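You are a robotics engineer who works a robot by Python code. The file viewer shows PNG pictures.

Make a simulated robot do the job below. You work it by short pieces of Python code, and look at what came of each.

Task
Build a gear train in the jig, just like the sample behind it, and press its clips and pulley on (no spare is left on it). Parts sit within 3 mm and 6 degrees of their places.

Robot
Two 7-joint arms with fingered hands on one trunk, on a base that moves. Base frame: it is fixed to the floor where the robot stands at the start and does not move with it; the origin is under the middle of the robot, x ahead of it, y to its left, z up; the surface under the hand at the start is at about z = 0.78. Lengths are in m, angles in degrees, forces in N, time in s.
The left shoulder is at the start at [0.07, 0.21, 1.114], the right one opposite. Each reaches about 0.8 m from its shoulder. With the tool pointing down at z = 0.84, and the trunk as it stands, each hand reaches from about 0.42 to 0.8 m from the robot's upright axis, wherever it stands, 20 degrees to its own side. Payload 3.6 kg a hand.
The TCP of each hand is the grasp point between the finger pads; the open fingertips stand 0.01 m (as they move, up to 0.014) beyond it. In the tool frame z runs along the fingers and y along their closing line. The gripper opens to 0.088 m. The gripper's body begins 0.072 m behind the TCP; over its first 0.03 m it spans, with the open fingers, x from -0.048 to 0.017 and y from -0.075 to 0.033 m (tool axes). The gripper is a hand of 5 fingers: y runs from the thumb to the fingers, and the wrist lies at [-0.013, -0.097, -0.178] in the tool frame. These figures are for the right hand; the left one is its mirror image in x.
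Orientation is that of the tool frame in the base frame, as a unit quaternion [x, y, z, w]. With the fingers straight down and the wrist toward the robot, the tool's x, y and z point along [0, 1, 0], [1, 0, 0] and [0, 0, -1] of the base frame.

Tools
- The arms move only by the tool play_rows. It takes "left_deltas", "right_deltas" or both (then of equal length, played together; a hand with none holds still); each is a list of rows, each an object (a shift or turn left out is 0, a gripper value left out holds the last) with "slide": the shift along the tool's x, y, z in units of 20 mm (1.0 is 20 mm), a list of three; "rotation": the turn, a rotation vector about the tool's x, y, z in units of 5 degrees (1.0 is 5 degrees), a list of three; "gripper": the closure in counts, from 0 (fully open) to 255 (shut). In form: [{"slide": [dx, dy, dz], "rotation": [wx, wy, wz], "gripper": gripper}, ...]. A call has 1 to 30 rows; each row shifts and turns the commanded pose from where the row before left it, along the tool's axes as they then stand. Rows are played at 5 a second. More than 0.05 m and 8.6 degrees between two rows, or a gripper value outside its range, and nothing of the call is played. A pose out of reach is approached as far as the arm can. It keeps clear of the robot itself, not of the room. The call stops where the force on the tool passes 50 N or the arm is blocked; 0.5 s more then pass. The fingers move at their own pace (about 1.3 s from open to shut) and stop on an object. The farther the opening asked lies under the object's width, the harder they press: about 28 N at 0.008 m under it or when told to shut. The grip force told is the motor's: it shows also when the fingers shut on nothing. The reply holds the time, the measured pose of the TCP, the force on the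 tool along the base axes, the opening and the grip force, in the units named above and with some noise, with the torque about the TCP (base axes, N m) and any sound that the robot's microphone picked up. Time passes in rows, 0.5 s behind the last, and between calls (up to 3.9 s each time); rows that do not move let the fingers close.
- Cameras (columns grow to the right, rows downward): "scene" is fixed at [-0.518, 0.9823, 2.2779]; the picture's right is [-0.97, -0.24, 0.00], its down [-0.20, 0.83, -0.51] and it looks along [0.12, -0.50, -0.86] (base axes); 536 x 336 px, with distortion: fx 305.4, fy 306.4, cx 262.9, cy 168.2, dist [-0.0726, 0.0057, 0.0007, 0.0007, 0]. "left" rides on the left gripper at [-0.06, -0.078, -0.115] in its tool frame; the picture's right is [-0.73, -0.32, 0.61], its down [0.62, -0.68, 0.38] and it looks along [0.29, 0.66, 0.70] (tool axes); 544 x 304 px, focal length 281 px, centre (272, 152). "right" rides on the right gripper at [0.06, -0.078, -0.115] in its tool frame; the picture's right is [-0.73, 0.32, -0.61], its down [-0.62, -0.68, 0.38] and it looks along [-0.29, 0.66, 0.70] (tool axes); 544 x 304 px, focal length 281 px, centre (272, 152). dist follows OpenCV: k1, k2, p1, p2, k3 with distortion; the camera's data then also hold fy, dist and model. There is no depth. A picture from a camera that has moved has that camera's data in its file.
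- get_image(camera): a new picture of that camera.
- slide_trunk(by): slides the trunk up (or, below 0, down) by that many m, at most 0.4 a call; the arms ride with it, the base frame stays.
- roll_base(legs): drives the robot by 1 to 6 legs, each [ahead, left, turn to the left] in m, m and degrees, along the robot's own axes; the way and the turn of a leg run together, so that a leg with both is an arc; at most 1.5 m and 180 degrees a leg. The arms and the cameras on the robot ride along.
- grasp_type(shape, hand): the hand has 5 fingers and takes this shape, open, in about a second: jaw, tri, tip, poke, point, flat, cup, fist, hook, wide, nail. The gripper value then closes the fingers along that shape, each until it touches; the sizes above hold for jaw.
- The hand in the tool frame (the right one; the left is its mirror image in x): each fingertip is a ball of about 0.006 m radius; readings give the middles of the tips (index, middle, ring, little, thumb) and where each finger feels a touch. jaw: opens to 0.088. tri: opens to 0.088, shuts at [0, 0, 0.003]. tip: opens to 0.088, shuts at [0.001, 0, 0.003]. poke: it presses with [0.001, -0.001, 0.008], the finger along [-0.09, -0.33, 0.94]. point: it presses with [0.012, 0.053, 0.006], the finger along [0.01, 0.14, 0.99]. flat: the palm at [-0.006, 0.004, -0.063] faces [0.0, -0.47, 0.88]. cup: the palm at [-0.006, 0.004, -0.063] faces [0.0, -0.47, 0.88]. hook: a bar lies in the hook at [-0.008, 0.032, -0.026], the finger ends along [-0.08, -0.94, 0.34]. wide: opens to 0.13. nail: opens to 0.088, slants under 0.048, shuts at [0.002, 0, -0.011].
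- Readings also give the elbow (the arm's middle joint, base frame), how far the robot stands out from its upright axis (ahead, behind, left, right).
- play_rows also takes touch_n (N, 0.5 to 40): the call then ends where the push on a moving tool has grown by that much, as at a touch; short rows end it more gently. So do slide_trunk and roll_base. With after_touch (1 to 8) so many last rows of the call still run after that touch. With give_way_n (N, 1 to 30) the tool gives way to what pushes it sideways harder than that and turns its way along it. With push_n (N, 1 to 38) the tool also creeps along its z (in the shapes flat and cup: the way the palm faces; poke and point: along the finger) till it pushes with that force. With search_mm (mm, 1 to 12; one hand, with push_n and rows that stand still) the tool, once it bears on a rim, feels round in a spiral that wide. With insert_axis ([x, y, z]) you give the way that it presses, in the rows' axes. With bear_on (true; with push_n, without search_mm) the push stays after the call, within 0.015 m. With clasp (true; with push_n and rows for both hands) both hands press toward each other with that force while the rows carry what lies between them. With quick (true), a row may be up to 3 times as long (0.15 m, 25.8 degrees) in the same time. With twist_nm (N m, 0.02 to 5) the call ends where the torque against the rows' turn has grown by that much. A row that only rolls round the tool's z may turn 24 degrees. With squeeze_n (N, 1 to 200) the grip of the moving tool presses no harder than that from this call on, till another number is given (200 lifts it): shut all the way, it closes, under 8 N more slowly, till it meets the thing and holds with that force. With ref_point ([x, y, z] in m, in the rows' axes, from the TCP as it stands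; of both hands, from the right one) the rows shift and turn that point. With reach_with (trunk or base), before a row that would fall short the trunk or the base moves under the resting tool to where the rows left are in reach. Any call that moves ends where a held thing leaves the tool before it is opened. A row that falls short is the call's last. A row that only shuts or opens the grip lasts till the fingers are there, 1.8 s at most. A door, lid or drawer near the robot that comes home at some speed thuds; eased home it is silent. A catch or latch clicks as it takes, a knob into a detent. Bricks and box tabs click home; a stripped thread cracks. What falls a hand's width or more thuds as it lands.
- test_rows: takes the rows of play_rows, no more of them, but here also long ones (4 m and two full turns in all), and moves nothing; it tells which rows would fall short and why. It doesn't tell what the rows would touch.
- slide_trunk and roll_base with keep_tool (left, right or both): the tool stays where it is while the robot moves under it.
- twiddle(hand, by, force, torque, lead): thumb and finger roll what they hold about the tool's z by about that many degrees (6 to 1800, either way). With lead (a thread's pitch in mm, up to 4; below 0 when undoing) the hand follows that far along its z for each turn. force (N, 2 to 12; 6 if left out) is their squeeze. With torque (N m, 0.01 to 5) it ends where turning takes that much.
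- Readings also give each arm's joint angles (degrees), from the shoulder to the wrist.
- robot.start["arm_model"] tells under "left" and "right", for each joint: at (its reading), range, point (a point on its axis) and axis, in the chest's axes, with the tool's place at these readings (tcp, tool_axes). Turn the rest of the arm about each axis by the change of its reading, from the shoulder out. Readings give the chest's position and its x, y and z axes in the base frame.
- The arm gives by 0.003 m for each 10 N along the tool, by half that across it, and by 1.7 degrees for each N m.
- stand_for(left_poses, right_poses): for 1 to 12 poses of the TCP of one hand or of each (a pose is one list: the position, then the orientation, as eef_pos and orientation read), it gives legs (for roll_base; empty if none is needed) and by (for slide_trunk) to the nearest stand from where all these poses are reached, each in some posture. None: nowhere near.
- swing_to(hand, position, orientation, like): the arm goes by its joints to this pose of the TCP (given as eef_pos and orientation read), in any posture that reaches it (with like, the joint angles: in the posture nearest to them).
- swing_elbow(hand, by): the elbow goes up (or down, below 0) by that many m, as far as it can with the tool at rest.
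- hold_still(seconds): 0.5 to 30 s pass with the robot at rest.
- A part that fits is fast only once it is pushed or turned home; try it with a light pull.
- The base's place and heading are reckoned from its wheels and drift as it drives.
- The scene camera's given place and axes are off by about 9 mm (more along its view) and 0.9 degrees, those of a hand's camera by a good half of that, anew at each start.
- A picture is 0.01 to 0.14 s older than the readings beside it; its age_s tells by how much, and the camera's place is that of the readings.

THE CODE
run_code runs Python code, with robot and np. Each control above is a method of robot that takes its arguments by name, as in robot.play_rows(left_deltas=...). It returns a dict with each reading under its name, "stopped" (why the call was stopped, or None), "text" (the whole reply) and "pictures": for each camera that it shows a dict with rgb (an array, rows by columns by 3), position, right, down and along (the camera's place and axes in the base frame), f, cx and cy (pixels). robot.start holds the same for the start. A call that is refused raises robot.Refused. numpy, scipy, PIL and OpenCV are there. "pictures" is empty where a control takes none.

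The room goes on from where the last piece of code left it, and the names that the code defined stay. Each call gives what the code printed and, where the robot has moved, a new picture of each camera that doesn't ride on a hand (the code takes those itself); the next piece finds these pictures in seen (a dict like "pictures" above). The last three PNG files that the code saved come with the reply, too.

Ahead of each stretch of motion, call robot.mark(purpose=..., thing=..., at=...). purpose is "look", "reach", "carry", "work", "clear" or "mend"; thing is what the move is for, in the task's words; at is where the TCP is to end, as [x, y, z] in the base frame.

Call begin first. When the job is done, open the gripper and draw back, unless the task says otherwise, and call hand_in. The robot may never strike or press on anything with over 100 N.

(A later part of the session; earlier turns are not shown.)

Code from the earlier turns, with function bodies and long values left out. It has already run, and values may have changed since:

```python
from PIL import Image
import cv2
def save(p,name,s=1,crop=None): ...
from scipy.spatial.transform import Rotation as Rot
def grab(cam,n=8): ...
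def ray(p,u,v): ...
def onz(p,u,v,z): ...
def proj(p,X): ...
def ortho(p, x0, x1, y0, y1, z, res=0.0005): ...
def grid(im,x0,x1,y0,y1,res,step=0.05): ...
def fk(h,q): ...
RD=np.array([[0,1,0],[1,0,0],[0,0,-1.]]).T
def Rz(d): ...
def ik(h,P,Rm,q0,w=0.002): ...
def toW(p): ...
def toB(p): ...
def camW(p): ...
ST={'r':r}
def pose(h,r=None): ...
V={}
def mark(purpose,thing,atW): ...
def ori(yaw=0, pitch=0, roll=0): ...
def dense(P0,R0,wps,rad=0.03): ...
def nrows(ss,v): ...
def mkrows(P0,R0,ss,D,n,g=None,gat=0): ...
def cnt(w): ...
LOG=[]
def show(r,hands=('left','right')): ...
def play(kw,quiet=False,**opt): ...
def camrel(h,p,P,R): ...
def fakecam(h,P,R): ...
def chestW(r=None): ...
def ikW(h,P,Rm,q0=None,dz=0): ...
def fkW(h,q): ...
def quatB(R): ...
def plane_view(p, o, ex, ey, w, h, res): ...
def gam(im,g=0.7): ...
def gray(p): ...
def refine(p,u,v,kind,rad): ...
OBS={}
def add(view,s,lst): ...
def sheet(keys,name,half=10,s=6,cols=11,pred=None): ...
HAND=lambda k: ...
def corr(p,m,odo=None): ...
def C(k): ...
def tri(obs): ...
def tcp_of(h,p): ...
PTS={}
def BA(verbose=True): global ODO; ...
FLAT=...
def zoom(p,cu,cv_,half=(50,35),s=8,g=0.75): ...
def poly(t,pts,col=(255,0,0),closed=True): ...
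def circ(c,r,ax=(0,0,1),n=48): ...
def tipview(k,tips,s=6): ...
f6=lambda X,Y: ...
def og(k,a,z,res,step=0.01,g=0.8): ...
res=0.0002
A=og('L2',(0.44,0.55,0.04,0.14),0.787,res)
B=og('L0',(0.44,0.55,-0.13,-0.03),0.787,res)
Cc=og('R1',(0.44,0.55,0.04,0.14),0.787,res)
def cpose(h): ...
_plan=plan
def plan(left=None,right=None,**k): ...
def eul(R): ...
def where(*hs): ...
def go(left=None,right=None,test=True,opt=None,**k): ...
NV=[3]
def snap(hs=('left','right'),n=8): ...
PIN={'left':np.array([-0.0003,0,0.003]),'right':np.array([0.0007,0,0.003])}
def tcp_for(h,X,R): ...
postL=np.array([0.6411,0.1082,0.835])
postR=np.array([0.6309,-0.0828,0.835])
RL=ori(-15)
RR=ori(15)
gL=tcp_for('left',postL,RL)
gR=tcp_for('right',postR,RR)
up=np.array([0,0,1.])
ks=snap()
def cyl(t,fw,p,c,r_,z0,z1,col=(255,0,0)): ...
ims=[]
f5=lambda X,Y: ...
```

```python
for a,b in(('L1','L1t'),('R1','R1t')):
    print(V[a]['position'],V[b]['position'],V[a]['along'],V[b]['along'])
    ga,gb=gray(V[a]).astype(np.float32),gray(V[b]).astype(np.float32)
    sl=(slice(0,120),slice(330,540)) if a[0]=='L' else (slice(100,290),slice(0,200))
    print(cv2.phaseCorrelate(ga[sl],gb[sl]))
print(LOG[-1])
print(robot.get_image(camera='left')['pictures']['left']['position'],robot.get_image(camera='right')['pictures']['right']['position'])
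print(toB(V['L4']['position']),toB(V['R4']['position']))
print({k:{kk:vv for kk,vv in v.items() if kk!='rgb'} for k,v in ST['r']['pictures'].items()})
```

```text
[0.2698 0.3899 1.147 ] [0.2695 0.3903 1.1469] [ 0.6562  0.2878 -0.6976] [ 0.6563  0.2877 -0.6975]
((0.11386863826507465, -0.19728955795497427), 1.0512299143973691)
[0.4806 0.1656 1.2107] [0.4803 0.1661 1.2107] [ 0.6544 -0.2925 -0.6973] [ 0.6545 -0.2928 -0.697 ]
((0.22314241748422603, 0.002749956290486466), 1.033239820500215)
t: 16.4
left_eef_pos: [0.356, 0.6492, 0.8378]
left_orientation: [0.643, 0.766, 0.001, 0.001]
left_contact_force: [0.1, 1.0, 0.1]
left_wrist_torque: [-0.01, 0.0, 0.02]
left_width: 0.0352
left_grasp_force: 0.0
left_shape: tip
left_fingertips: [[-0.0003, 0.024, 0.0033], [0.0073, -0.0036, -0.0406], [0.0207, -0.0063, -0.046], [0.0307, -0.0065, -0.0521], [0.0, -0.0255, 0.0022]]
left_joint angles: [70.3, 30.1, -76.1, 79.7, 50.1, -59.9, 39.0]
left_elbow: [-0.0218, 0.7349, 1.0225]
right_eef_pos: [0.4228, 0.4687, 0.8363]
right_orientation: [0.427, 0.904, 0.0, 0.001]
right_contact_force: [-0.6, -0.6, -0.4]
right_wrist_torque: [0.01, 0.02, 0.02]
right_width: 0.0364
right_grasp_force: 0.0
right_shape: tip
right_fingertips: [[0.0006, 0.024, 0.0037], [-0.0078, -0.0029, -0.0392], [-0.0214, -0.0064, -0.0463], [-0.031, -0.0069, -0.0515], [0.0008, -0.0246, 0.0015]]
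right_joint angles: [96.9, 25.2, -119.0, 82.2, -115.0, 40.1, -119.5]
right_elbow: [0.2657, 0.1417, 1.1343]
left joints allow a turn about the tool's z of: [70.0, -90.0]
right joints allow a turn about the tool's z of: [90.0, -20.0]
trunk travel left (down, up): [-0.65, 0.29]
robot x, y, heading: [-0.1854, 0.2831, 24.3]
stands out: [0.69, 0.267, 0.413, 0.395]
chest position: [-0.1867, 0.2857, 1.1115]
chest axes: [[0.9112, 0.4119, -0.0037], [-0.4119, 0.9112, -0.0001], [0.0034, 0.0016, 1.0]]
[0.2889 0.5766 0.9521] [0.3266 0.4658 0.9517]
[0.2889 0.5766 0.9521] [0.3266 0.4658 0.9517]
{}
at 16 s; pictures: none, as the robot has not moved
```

```python
def nudge_rows(h,dW,n=1,g=None,dR=None):
    P,R=cpose(h);rows=[]
    for i in range(n):
        row={'slide':(R.T@np.asarray(dW,float)/n/0.02).tolist()}
        if dR is not None: row['rotation']=(R.T@np.asarray(dR,float)/n/5).tolist()
        rows.append(row)
    if g is not None: rows.append({'gripper':float(g)})
    return rows
def rigid(c0,wps,v=0.1,rad=0.02,n=None):
    ss,D=dense(c0,np.eye(3),wps,rad);n=n or nrows(ss,v);kw={}
    for h in('left','right'):
        P,R=cpose(h);Rr=Rot.from_quat(D[:,3:]);Dh=np.c_[D[:,:3]+Rr.apply(P-c0),(Rr*Rot.from_matrix(R)).as_quat()]
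        for i in range(1,len(Dh)):
            if Dh[i,3:]@Dh[i-1,3:]<0:Dh[i,3:]*=-1
        kw[h+'_deltas']=mkrows(P,R,ss,Dh,n)
    return kw
kw={}
for h,k in(('left','pL'),('right','pR')):
    P,R=cpose(h);d=PTS[k]-(P+R@PIN[h]);d[2]=0;print(d);kw[h+'_deltas']=nudge_rows(h,d,1,255)
mark('reach','base plate',gR)
r=play(kw,squeeze_n=14);where()
print(r['left_fingertips'],r['right_fingertips'])
ks=snap()
ims=[zoom(V[k],272,215,(75,75),5,0.6)[0] for k in ks];Image.fromarray(np.hstack(ims)).save('o1.png')
```

```text
[-0.0012 -0.0005  0.    ]
[-0.0013  0.0005  0.    ]
left P [0.6434 0.1082 0.8392] yaw/roll/pitch [-14.5   0.1   0.2] F [ 0.6 -0.6  0.9] w 0.0047 gf 6.4 q [ 70.  30. -76.  80.  50. -60.  39.]
right P [ 0.63   -0.0819  0.8361] yaw/roll/pitch [14.9 -0.1  0. ] F [ 0.4 -0.5 -0.2] w 0.0075 gf 13.8 q [  97.   25. -119.   82. -115.   40. -119.]
t 18.8 stopped None ["left joints allow a turn about the tool's z of: [70.0, -90.0]", "right joints allow a turn about the tool's z of: [90.0, -20.0]"]
  rest left [0.6434 0.1082 0.8384] [-14.71  -0.1    0.19]
  rest right [ 0.6304 -0.0831  0.8369] [14.89 -0.07  0.17]
[[-0.0007, 0.0069, 0.0047], [0.0067, -0.0039, -0.0469], [0.0207, -0.006, -0.0519], [0.0299, -0.0055, -0.0571], [-0.0002, -0.0109, 0.0021]] [[0.001, 0.0087, 0.0028], [-0.0065, -0.003, -0.045], [-0.0209, -0.0059, -0.0516], [-0.03, -0.0067, -0.0561], [0.0004, -0.0094, 0.0024]]
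views ['L5', 'R5']
at 19 s; pictures: scene, o1.png
```

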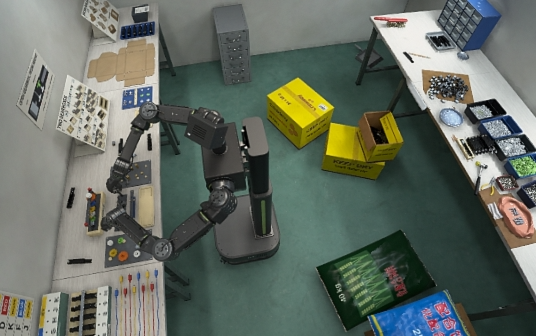

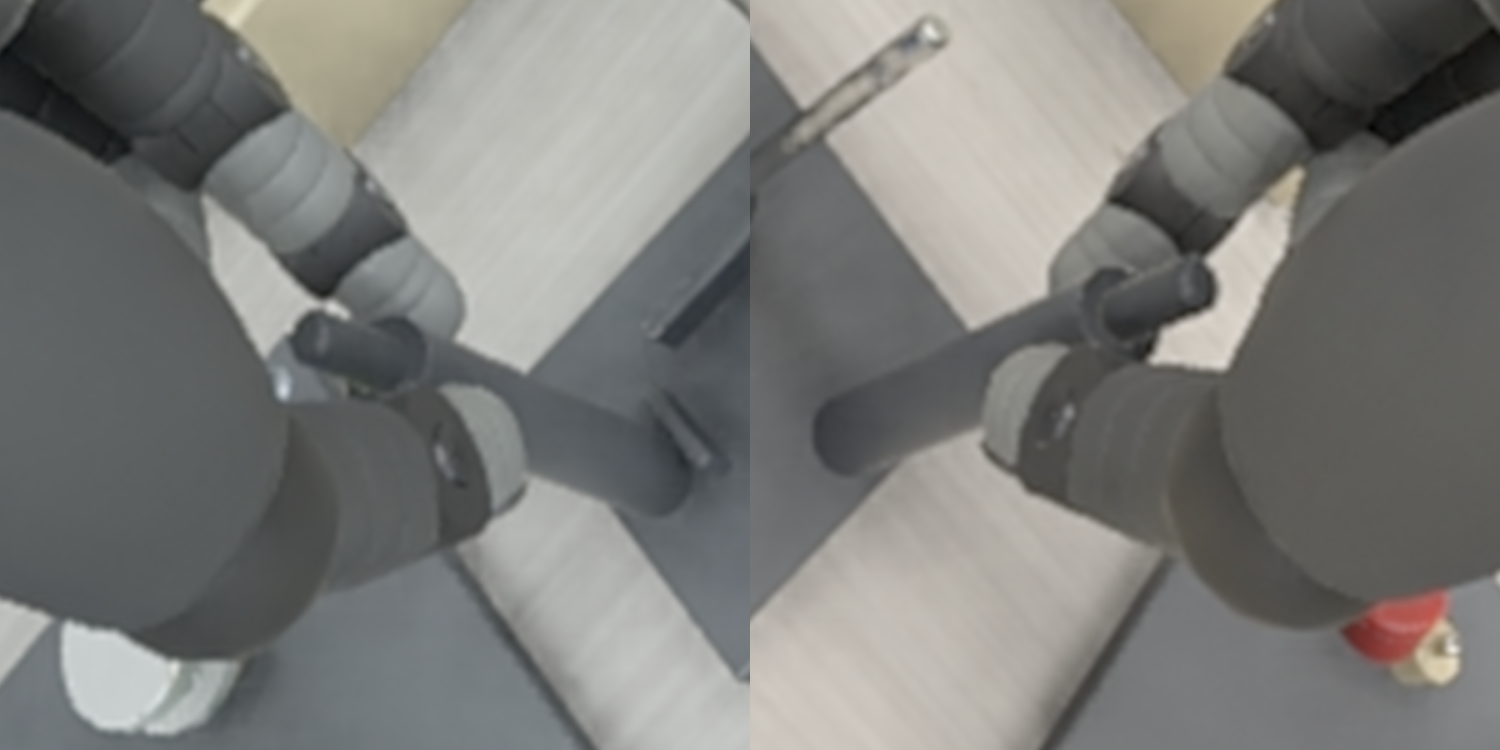

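```python
DS=dict(pL=0,s1=0.0526,s2=0.0748,s3=0.0995,s4=0.1263,s5=0.1557,pR=0.1909)
def samp(g,uv): 
    uv=np.asarray(uv,np.float32);sh=uv.shape[:-1]
    return cv2.remap(g.astype(np.float32),uv[...,0].reshape(sh[0],-1),uv[...,1].reshape(sh[0],-1),cv2.INTER_CUBIC,borderMode=cv2.BORDER_REPLICATE).reshape(sh+g.shape[2:])
def strip(p,c,z0,z1,w=0.008,res=0.0001):
    # picture of the vertical plane through c that faces the camera; columns: to the camera's right
    d=np.r_[np.asarray(c[:2])-p['position'][:2],0];d/=np.linalg.norm(d);e=np.array([d[1],-d[0],0])
    ls=np.arange(-w,w+1e-9,res);zs=np.arange(z1,z0,-res)
    X=np.r_[c[:2],0]+ls[None,:,None]*e+zs[:,None,None]*up
    return samp(np.asarray(p['rgb']),proj(p,X)),ls,zs,e
def strips(items,name,w=0.008,res=0.0001,g=0.7):
    ims=[]
    for k,c,z0,z1 in items:
        im,ls,zs,e=strip(C(k),c,z0,z1,w,res);im=gam(im,g).copy();n=len(ls)//2
        for y in range(0,len(zs),6): im[y:y+2,n]=(255,0,0)
        for z in np.arange(np.ceil(z0/0.005)*0.005,z1,0.005):
            r_=int(round((z1-z)/res));cv2.line(im,(0,r_),(8,r_),(255,0,0),1);cv2.putText(im,'%d'%round(z*1000),(9,r_+4),0,0.33,(255,0,0),1)
        cv2.putText(im,k,(n+12,12),0,0.4,(0,255,255),1);im[:,-1]=0;ims.append(im)
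    H=max(i.shape[0] for i in ims)
    Image.fromarray(np.hstack([np.pad(i,((0,H-i.shape[0]),(0,0),(0,0))) for i in ims])).save(name)
strips([('L4',PTS[n],0.78,0.86) for n in('pL','s1','s2','s3')]+[('R4',PTS[n],0.78,0.86) for n in('s2','s3','s4','s5','pR')],'o1.png')
strips([('L5',PTS[n],0.78,0.86) for n in('pL','s1','s2','s3')]+[('R5',PTS[n],0.78,0.86) for n in('s2','s3','s4','s5','pR')],'o2.png')
```

```text
at 19 s; pictures: o1.png, o2.png
```

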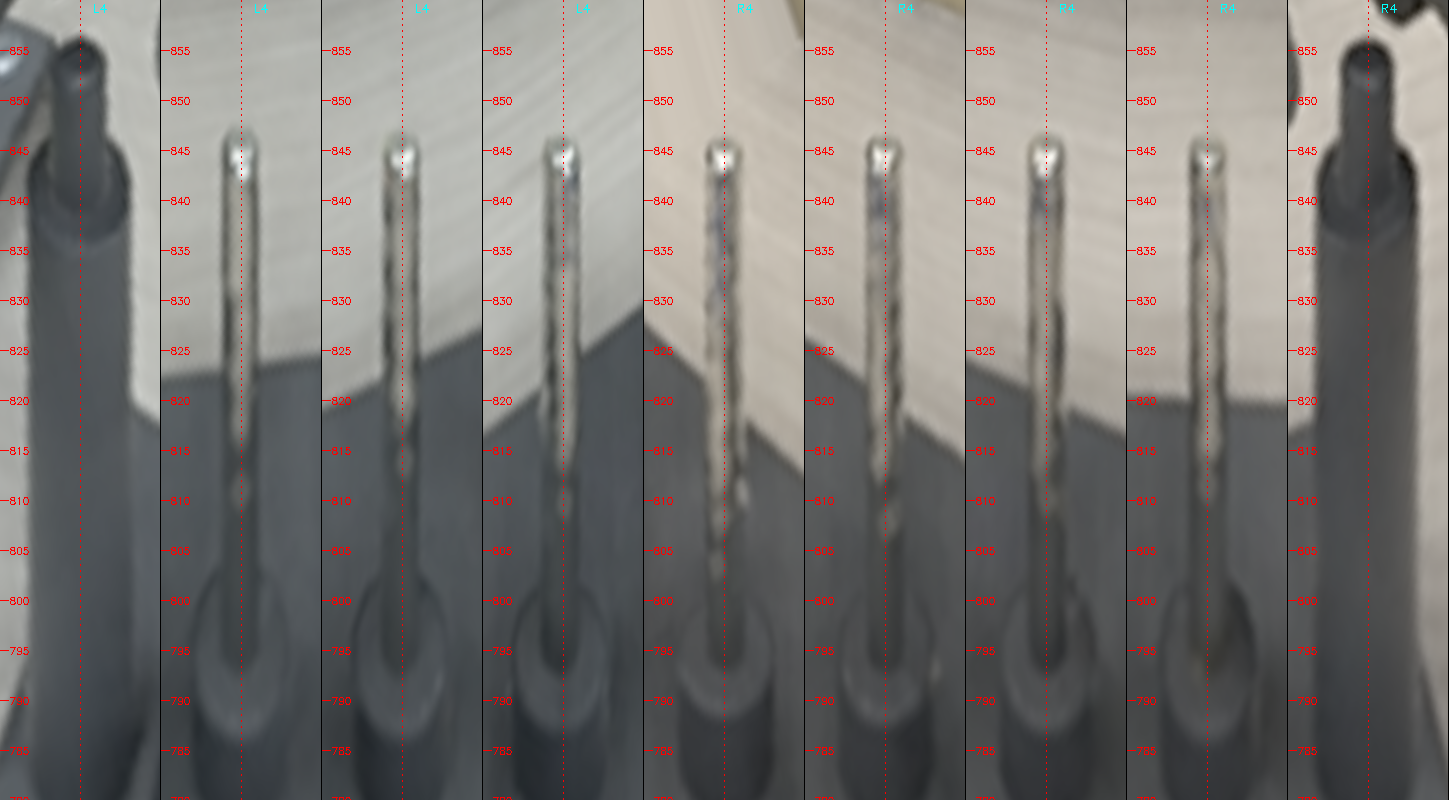

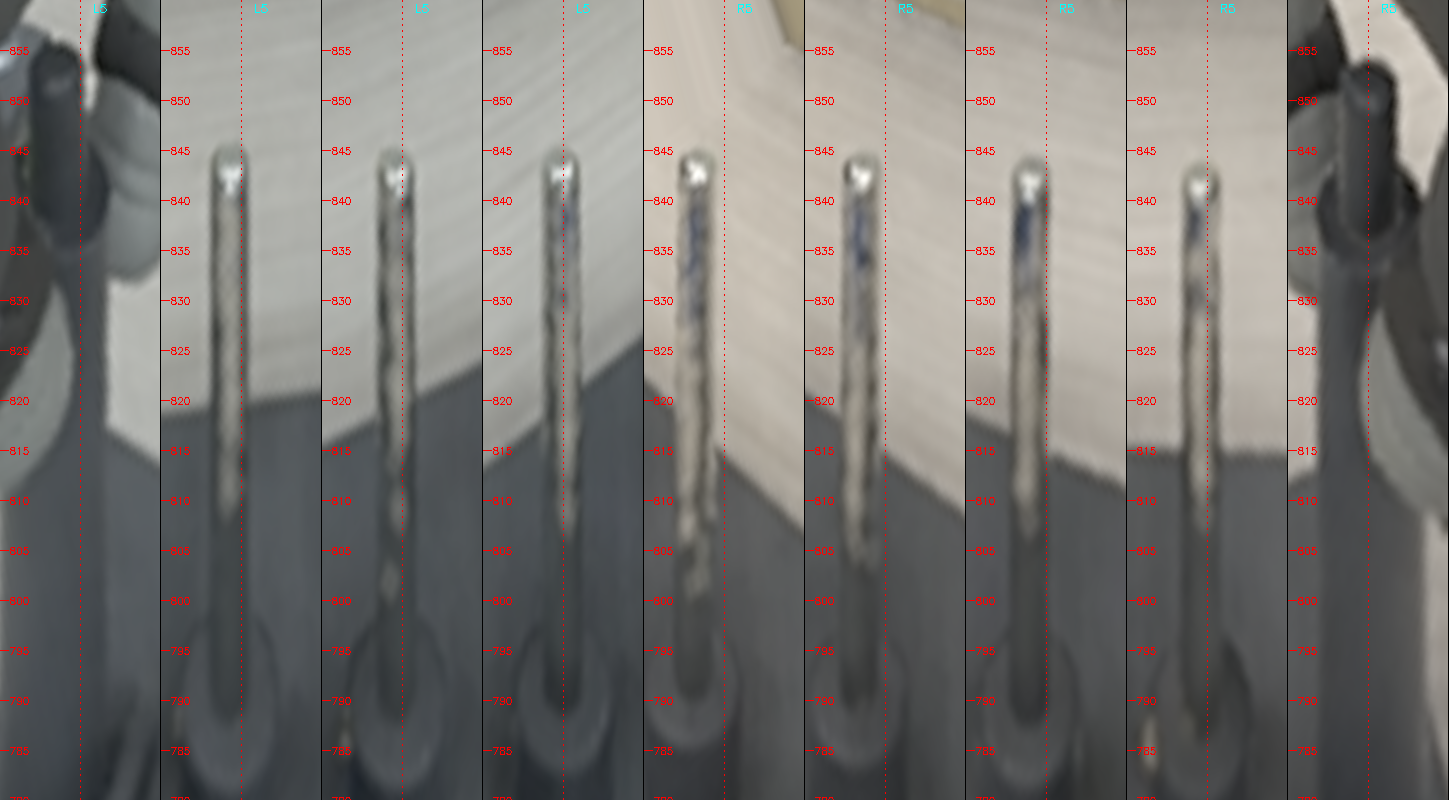

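```python
def solve_rigid(items,c0):
    A=[];b=[]
    for k,c,off in items:
        e=strip(C(k),c,0.84,0.841)[3];rr=c[:2]-c0[:2];A.append([e[0],e[1],-e[0]*rr[1]+e[1]*rr[0]]);b.append(off/1000)
    x=np.linalg.lstsq(np.array(A),np.array(b),rcond=None)[0];print('res mm',np.round((np.array(A)@x-b)*1000,2));return x
c0=(PTS['pL']+PTS['pR'])/2
x=solve_rigid([('L5',PTS[n],o) for n,o in(('pL',-2.4),('s1',-1.1),('s2',-0.5),('s3',-0.05))]+[('R5',PTS[n],o) for n,o in(('s2',-3),('s3',-2.5),('s4',-1.7),('s5',-0.8),('pR',0.1))],c0)
dd=PTS['pL']-PTS['pR'];yaw0=-np.degrees(np.arctan2(dd[0],dd[1]))+np.degrees(x[2]);c1=c0+[x[0],x[1],0];print(x,c1,yaw0)
jfr=onz(C('L0'),*OBS[('L0','jfr')],0.786);jnr=onz(C('L0'),1308/2.5,760/2.5,0.786);print(jfr,jnr,PTS['jfl'])
JC=np.array([0.499,0.0037,c1[2]])
kw=rigid(c1,[(c1+up*0.035,np.eye(3)),(JC+up*0.035,Rz(-yaw0)),(JC+up*0.016,Rz(-yaw0))],v=0.08,rad=0.02)
t=robot.test_rows(**kw)['text'];print(len(kw['left_deltas']),t.split('\n')[0])
if t.startswith('every'):
    mark('carry','base plate',(0.499,-0.092,0.841))
    r=play(kw);where()
    ks=snap();save(V[ks[0]],'L.png',2.6);save(V[ks[1]],'R.png',2.6)
```

```text
res mm [ 0.12  0.15  0.23  0.44  0.33  0.07 -0.3  -0.49 -0.4 ]
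[-0.0026  0.0014  0.0002] [0.6346 0.014  0.8538] -3.6372344442404856
[ 0.5334 -0.1082  0.786 ] [ 0.4632 -0.1085  0.786 ] [0.5349 0.1164 0.7848]
17 every row is in reach
left P [0.5001 0.0983 0.8543] yaw/roll/pitch [-10.7   0.   -0. ] F [-0.4 -2.1  0.3] w 0.0051 gf 6.7 q [ 78.  43. -93. 118.  42. -71.  73.]
right P [ 0.5006 -0.0937  0.8517] yaw/roll/pitch [18.7 -0.1 -0.2] F [-0.4  2.4 -0.6] w 0.0071 gf 6.5 q [ 101.   40. -120.  117. -133.   51. -102.]
t 22.6 stopped None ["left joints allow a turn about the tool's z of: [140.0, -110.0]", "right joints allow a turn about the tool's z of: [120.0, -30.0]"]
  rest left [0.4998 0.0979 0.8545] [-11.03  -0.12   0.08]
  rest right [ 0.5002 -0.0939  0.8533] [18.67 -0.1  -0.36]
views ['L6', 'R6']
at 23 s; pictures: scene, L.png, R.png
```

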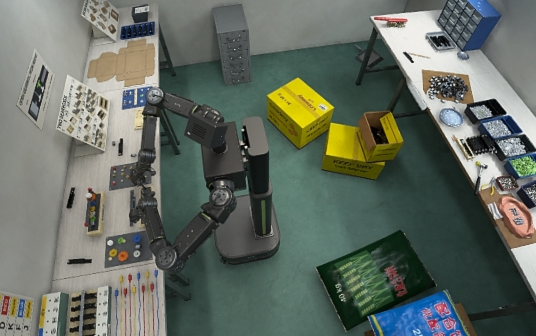

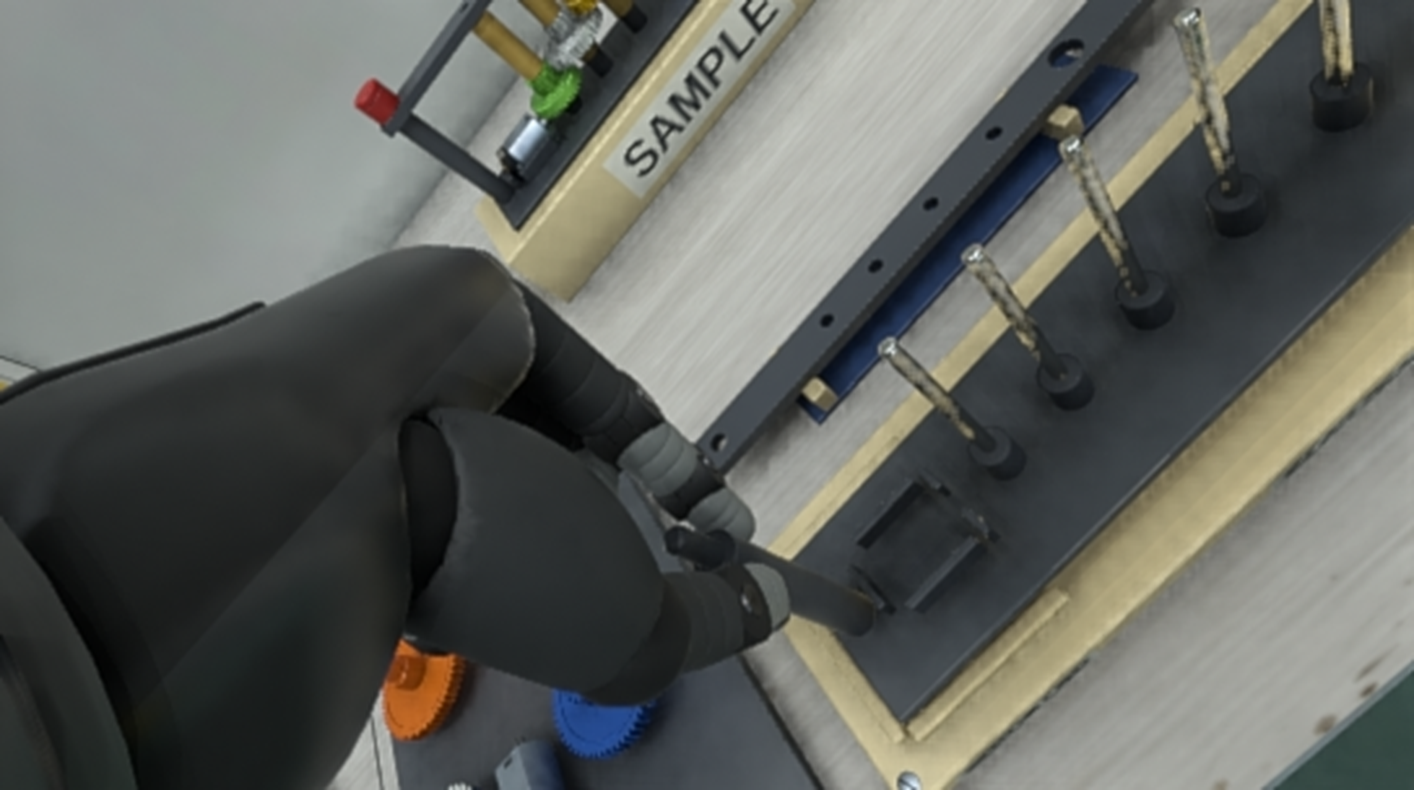

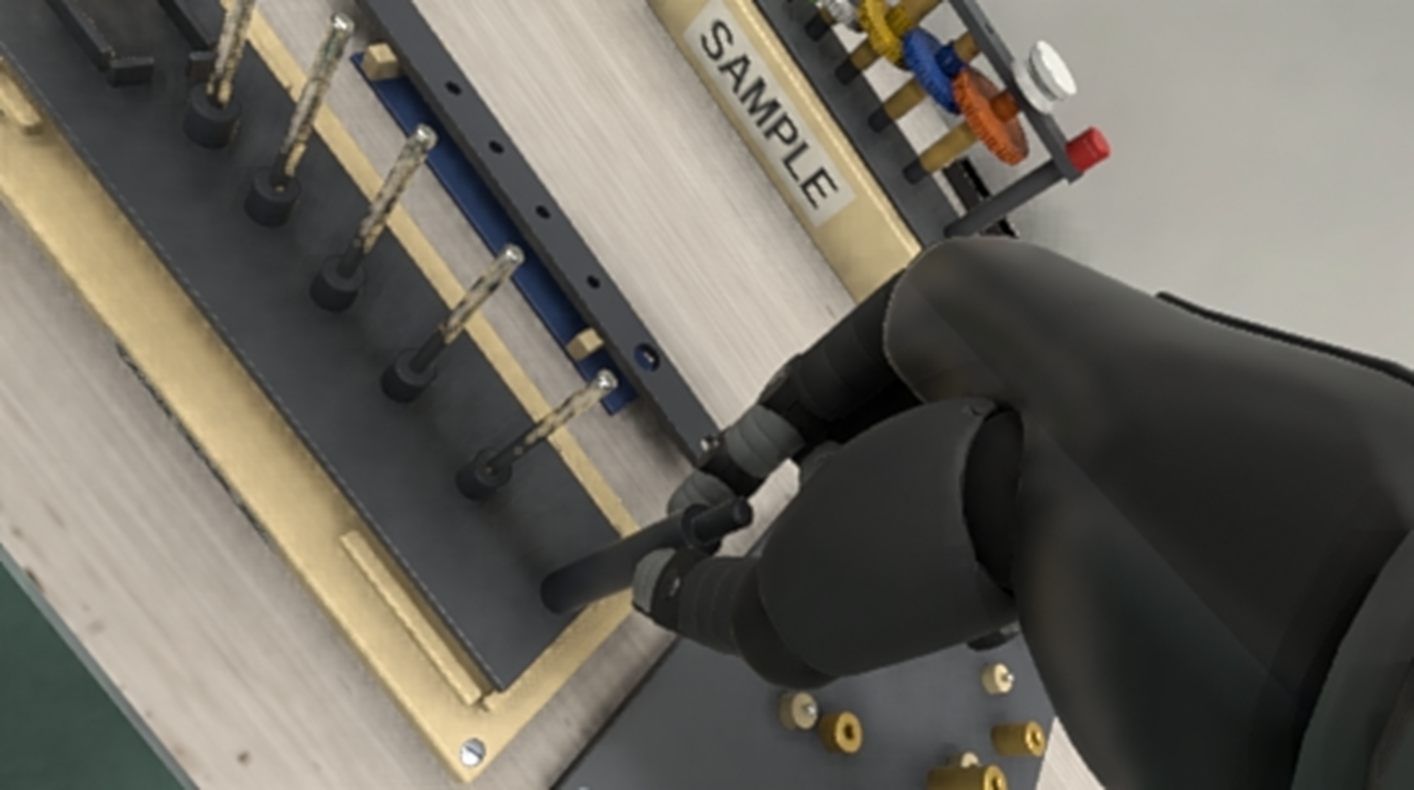

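```python
add('L6',2.6,[('b1',826,320,'d',4.5),('b2',875,266,'d',4.5),('b3',931,204,'d',4.5),('b4',993,133,'d',4.5),('bL',718,442,'n',0),('b5',1066,53,'n',0),('Snl',517,228,'n',0)])
add('R6',2.6,[('b1',453,88,'d',4.5),('b2',496,147,'d',4.5),('b3',542,212,'d',4.5),('b4',593,281,'d',4.5),('b5',647,356,'n',0),('jnr',472,752,'n',0)])
add('L0',2.5,[('jnr',1308,760,'n',0)])
FLAT.append(['jnr','jfl'])
BA(False);print(PTS['jnr'],PTS['jfl'],PTS['b1'],PTS['b4'])
res=0.00012
aL=(0.455,0.505,0.075,0.125);aR=(0.455,0.505,-0.118,-0.068)
Image.fromarray(np.vstack([np.hstack([og('L6',aL,z,res),og('R6',aR,z,res)]) for z in(0.8003,0.789)])).save('o1.png')
pl={n:np.array([0.499,0.0037+0.09545-DS[n],0]) for n in DS}
strips([('L6',pl[n],0.795,0.875) for n in('pL','s1','s2','s3')]+[('R6',pl[n],0.795,0.875) for n in('s2','s3','s4','s5','pR')],'o2.png')
```

```text
rms px 0.3470094809510329 mount mm/mrad [-0.8 -2.1 -0.8  7.7 -7.5  1.8 -1.   0.5 -0.4  3.4  9.7  3.6  1.9 -6.7  5. ] sd [0.4 0.5 0.3 0.9 0.8 0.7 0.4 0.5 0.3 0.7 0.8 0.9 0.4 0.3 2.5]
worst [(('L1', 'mLfl'), [1.7, -0.6]), (('L4', 'cnl'), [-1.5, 0.2]), (('R1', 'cnl'), [0.2, 1.2]), (('L3', 'Snl'), [-0.5, -1.0]), (('L0', 'Snr'), [-0.6, 0.8]), (('L0', 'pR'), [0.9, -0.2])]
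tips [[-0.7, -0.1], [-3.0, 2.2], [1.1, -3.1], [4.6, -3.0]]
[ 0.4634 -0.1092  0.7833] [0.5352 0.1159 0.7833] [0.5733 0.0474 0.7971] [ 0.573  -0.027   0.7971]
at 23 s; pictures: o1.png, o2.png
```

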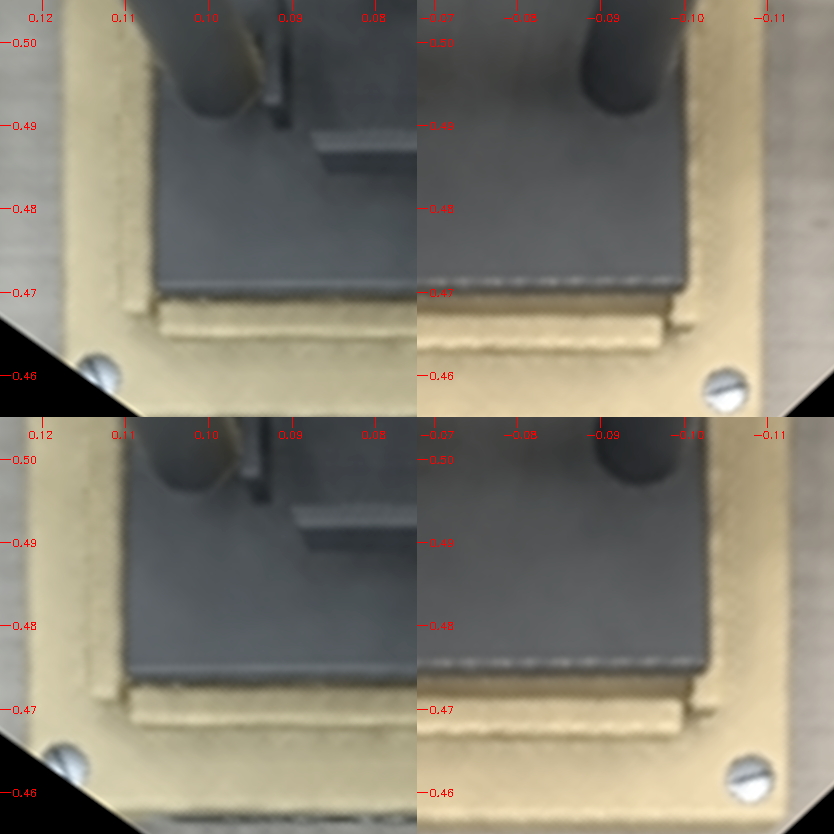

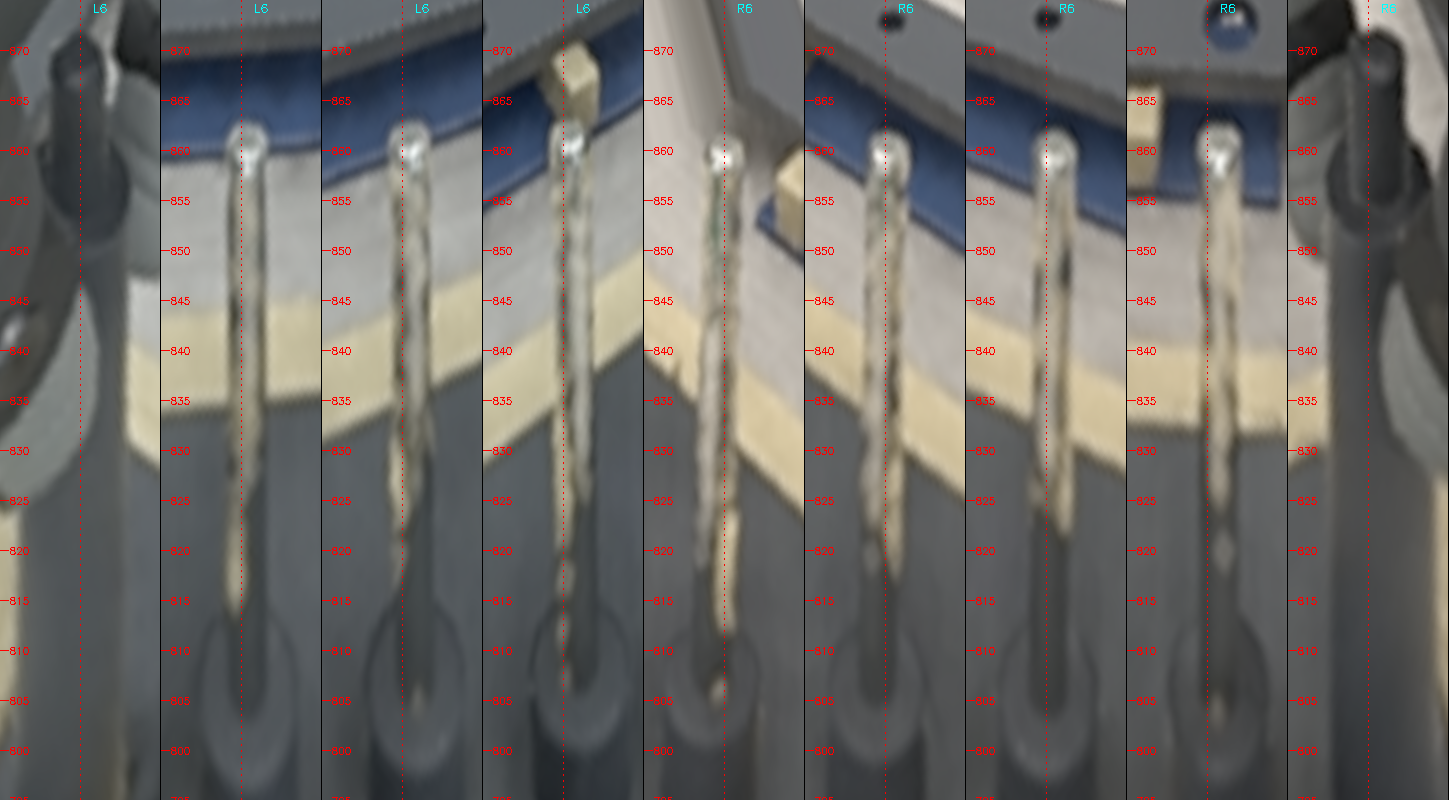

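```python
kw={}
for h in('left','right'):
    kw[h+'_deltas']=nudge_rows(h,[0.0023,0.0004,-0.002],1)+nudge_rows(h,[0,0,-0.0155],6)
r=play(kw,touch_n=3);where()
ks=snap()
Image.fromarray(np.vstack([np.hstack([og(ks[0],aL,z,res),og(ks[1],aR,z,res)]) for z in(0.787,)])).save('o1.png')
strips([(ks[0],pl[n],0.78,0.86) for n in('pL','s1','s2','s3')]+[(ks[1],pl[n],0.78,0.86) for n in('s2','s3','s4','s5','pR')],'o2.png')
```

```text
left P [0.5024 0.0973 0.8501] yaw/roll/pitch [-10.7   0.1   0.1] F [-0.9 -0.5  0.5] w 0.0056 gf 6.9 q [ 78.  43. -93. 117.  42. -70.  72.]
right P [ 0.5025 -0.0922  0.85  ] yaw/roll/pitch [18.7 -0.1 -0.2] F [0.4 0.9 1.1] w 0.0078 gf 8.8 q [ 101.   39. -120.  116. -133.   51. -102.]
t 23.9 stopped stopped in row 4 (right hand): the force on the tool changed by as much as was asked; the commanded pose now lies on the row's line, as far along as the tool got ["left joints allow a turn about the tool's z of: [140.0, -110.0]", "right joints allow a turn about the tool's z of: [120.0, -30.0]", "stopped in row 4 (right hand): the force on the tool changed by as much as was asked; the commanded pose now lies on the row's line, as far along as the tool got"]
  rest left [0.503  0.0984 0.8511] [-11.01  -0.04   0.03]
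  rest right [ 0.5029 -0.0933  0.8505] [18.77 -0.04 -0.18]
views ['L7', 'R7']
at 24 s; pictures: scene, o1.png, o2.png
```

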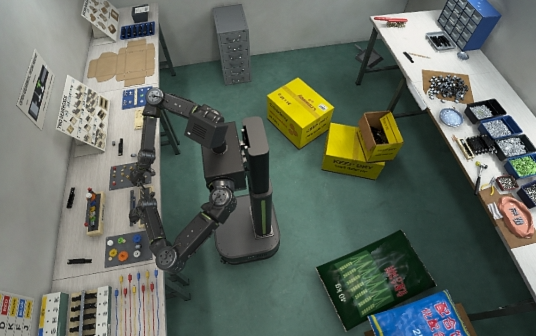

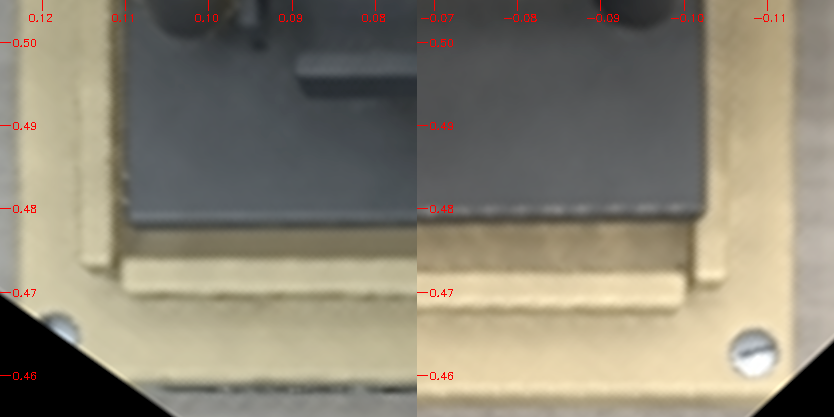

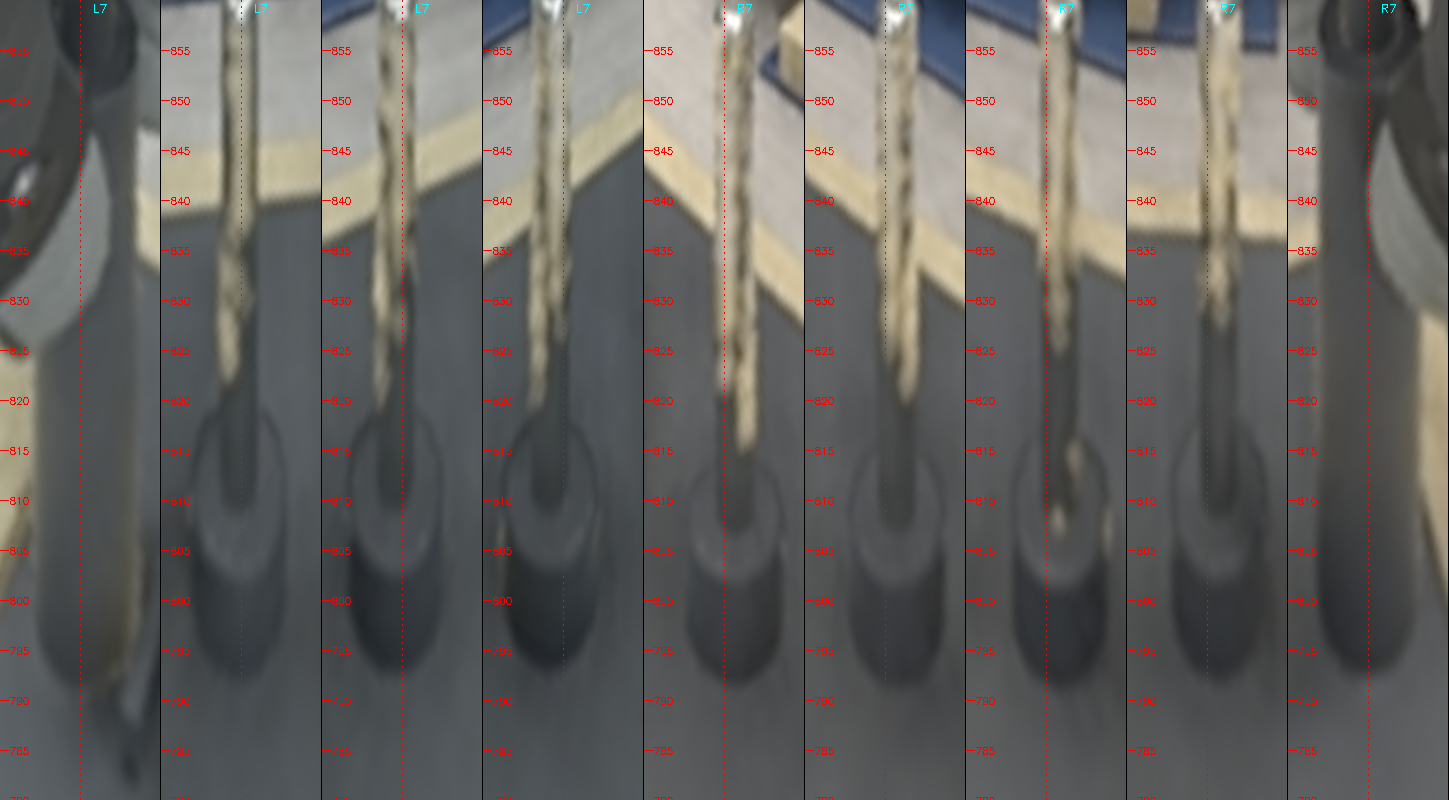

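```python
kw={}
for h in('left','right'):
    kw[h+'_deltas']=nudge_rows(h,[-0.0004,0,-0.014],6)
r=play(kw,touch_n=5);where()
ks=snap()
Image.fromarray(np.vstack([np.hstack([og(ks[0],aL,z,res),og(ks[1],aR,z,res)]) for z in(0.787,)])).save('o1.png')
strips([(ks[0],pl[n],0.78,0.87) for n in('pL','s1','s2','s3')]+[(ks[1],pl[n],0.78,0.87) for n in('s2','s3','s4','s5','pR')],'o2.png')
```

```text
left P [0.5011 0.0983 0.8495] yaw/roll/pitch [-10.7   0.   -0. ] F [-1.1 -0.6 -1. ] w 0.003 gf 10.8 q [ 78.  43. -93. 117.  42. -70.  72.]
right P [ 0.5038 -0.0933  0.8478] yaw/roll/pitch [18.6  0.  -0.3] F [ 1.4 -1.   2.1] w 0.0081 gf 11.4 q [ 100.   40. -120.  116. -133.   51. -102.]
t 25.2 stopped stopped in row 4 (right hand): the force on the tool changed by as much as was asked; the commanded pose now lies on the row's line, as far along as the tool got ["left joints allow a turn about the tool's z of: [140.0, -110.0]", "right joints allow a turn about the tool's z of: [120.0, -30.0]", "stopped in row 4 (right hand): the force on the tool changed by as much as was asked; the commanded pose now lies on the row's line, as far along as the tool got"]
  rest left [0.5029 0.0977 0.8484] [-11.01  -0.06  -0.01]
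  rest right [ 0.5034 -0.0931  0.8486] [18.56 -0.01 -0.22]
views ['L8', 'R8']
at 25 s; pictures: scene, o1.png, o2.png
```

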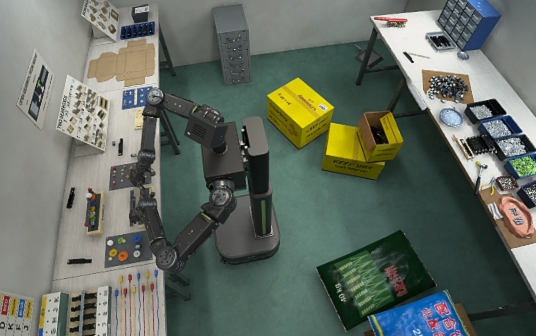

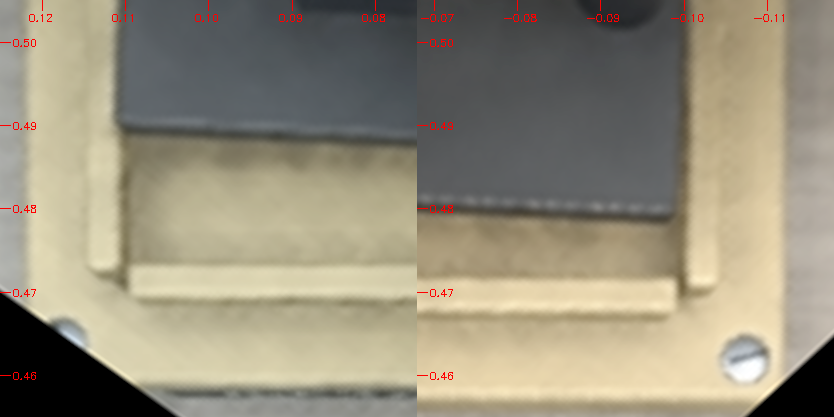

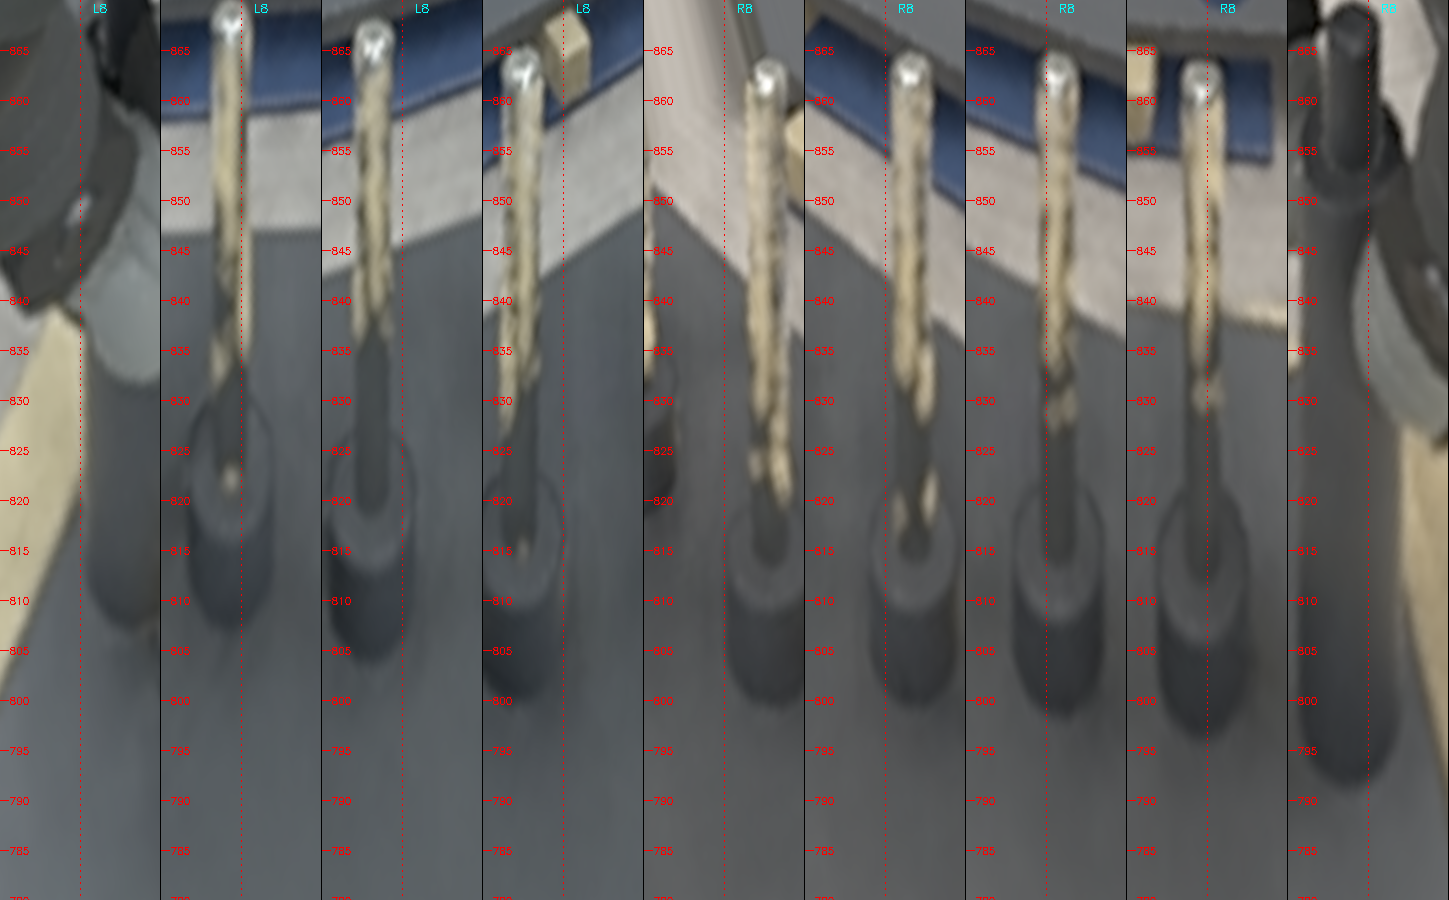

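```python
save(V['L8'],'L.png',2.6);save(V['R8'],'R.png',2.6)
ims=[zoom(V[k],290,215,(60,60),4,0.6)[0] for k in('L6','L7','L8')];ims2=[zoom(V[k],254,215,(60,60),4,0.6)[0] for k in('R6','R7','R8')]
Image.fromarray(np.vstack([np.hstack(ims),np.hstack(ims2)])).save('o1.png')
print(LOG[-2]);print(LOG[-1])
```

```text
t: 23.9
left_eef_pos: [0.2314, 0.58, 0.8501]
left_orientation: [0.617, 0.787, 0.001, 0.0]
left_contact_force: [-0.6, -0.8, 0.5]
left_wrist_torque: [0.04, -0.02, -0.01]
left_width: 0.0056
left_grasp_force: 6.9
left_shape: tip
left_fingertips: [[-0.0017, 0.0061, 0.0029], [0.0066, -0.0018, -0.0503], [0.0221, -0.0024, -0.055], [0.0313, -0.005, -0.0591], [-0.0005, -0.0113, 0.0022]]
left_touch: [[0.0001, 0.0029, 0.003], -, -, -, [-0.0004, -0.0067, 0.0019]]
left_joint angles: [78.0, 43.2, -92.7, 117.4, 41.8, -70.3, 72.3]
left_elbow: [-0.0747, 0.7737, 1.0653]
right_eef_pos: [0.3101, 0.4076, 0.85]
right_orientation: [0.397, 0.918, -0.002, 0.0]
right_contact_force: [0.0, 1.0, 1.1]
right_wrist_torque: [0.0, 0.01, 0.0]
right_width: 0.0078
right_grasp_force: 8.8
right_shape: tip
right_fingertips: [[0.001, 0.0087, 0.0028], [-0.0075, -0.0022, -0.05], [-0.0208, -0.0044, -0.0548], [-0.0307, -0.0062, -0.06], [0.0, -0.0088, 0.0023]]
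right_touch: [[0.001, 0.0056, 0.0028], -, -, -, [0.0014, -0.0052, 0.0017]]
right_joint angles: [100.7, 39.4, -119.9, 116.2, -132.9, 50.9, -101.8]
right_elbow: [0.2615, 0.0673, 1.1518]
left joints allow a turn about the tool's z of: [140.0, -110.0]
right joints allow a turn about the tool's z of: [120.0, -30.0]
trunk travel left (down, up): [-0.653, 0.287]
robot x, y, heading: [-0.1854, 0.2831, 24.3]
stands out: [0.547, 0.267, 0.462, 0.459]
chest position: [-0.1874, 0.2854, 1.1169]
chest axes: [[0.9112, 0.4119, -0.003], [-0.4119, 0.9112, -0.0001], [0.0027, 0.0013, 1.0]]
stopped in row 4 (right hand): the force on the tool changed by as much as was asked; the commanded pose now lies on the row's line, as far along as the tool got
t: 25.2
left_eef_pos: [0.2298, 0.5803, 0.8495]
left_orientation: [0.617, 0.787, 0.0, 0.0]
left_contact_force: [-0.8, -1.0, -1.0]
left_wrist_torque: [0.02, -0.02, -0.01]
left_width: 0.003
left_grasp_force: 10.8
left_shape: tip
left_fingertips: [[-0.0048, -0.0032, 0.0], [0.0066, -0.0018, -0.0503], [0.0221, -0.0024, -0.055], [0.0313, -0.005, -0.0591], [0.001, -0.0016, -0.0004]]
left_joint angles: [77.7, 43.1, -92.6, 117.2, 41.6, -70.2, 72.2]
left_elbow: [-0.0735, 0.7746, 1.0643]
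right_eef_pos: [0.3117, 0.4071, 0.8478]
right_orientation: [0.398, 0.918, -0.002, -0.001]
right_contact_force: [1.7, -0.3, 2.1]
right_wrist_torque: [0.06, -0.04, -0.04]
right_width: 0.0081
right_grasp_force: 11.4
right_shape: tip
right_fingertips: [[0.0045, 0.0088, 0.0027], [-0.0075, -0.0022, -0.05], [-0.0208, -0.0044, -0.0548], [-0.0307, -0.0062, -0.06], [0.0011, -0.0096, 0.002]]
right_touch: [[0.0043, 0.0063, 0.004], -, -, -, [0.0021, -0.0053, 0.0019]]
right_joint angles: [100.5, 39.5, -119.9, 116.1, -133.0, 50.8, -101.9]
right_elbow: [0.2607, 0.0646, 1.1503]
left joints allow a turn about the tool's z of: [140.0, -110.0]
right joints allow a turn about the tool's z of: [120.0, -30.0]
trunk travel left (down, up): [-0.653, 0.287]
robot x, y, heading: [-0.1854, 0.2831, 24.3]
stands out: [0.548, 0.267, 0.461, 0.459]
chest position: [-0.1874, 0.2854, 1.1168]
chest axes: [[0.9113, 0.4118, -0.003], [-0.4118, 0.9113, 0.0], [0.0027, 0.0012, 1.0]]
stopped in row 4 (right hand): the force on the tool changed by as much as was asked; the commanded pose now lies on the row's line, as far along as the tool got
at 25 s; pictures: L.png, R.png, o1.png
```

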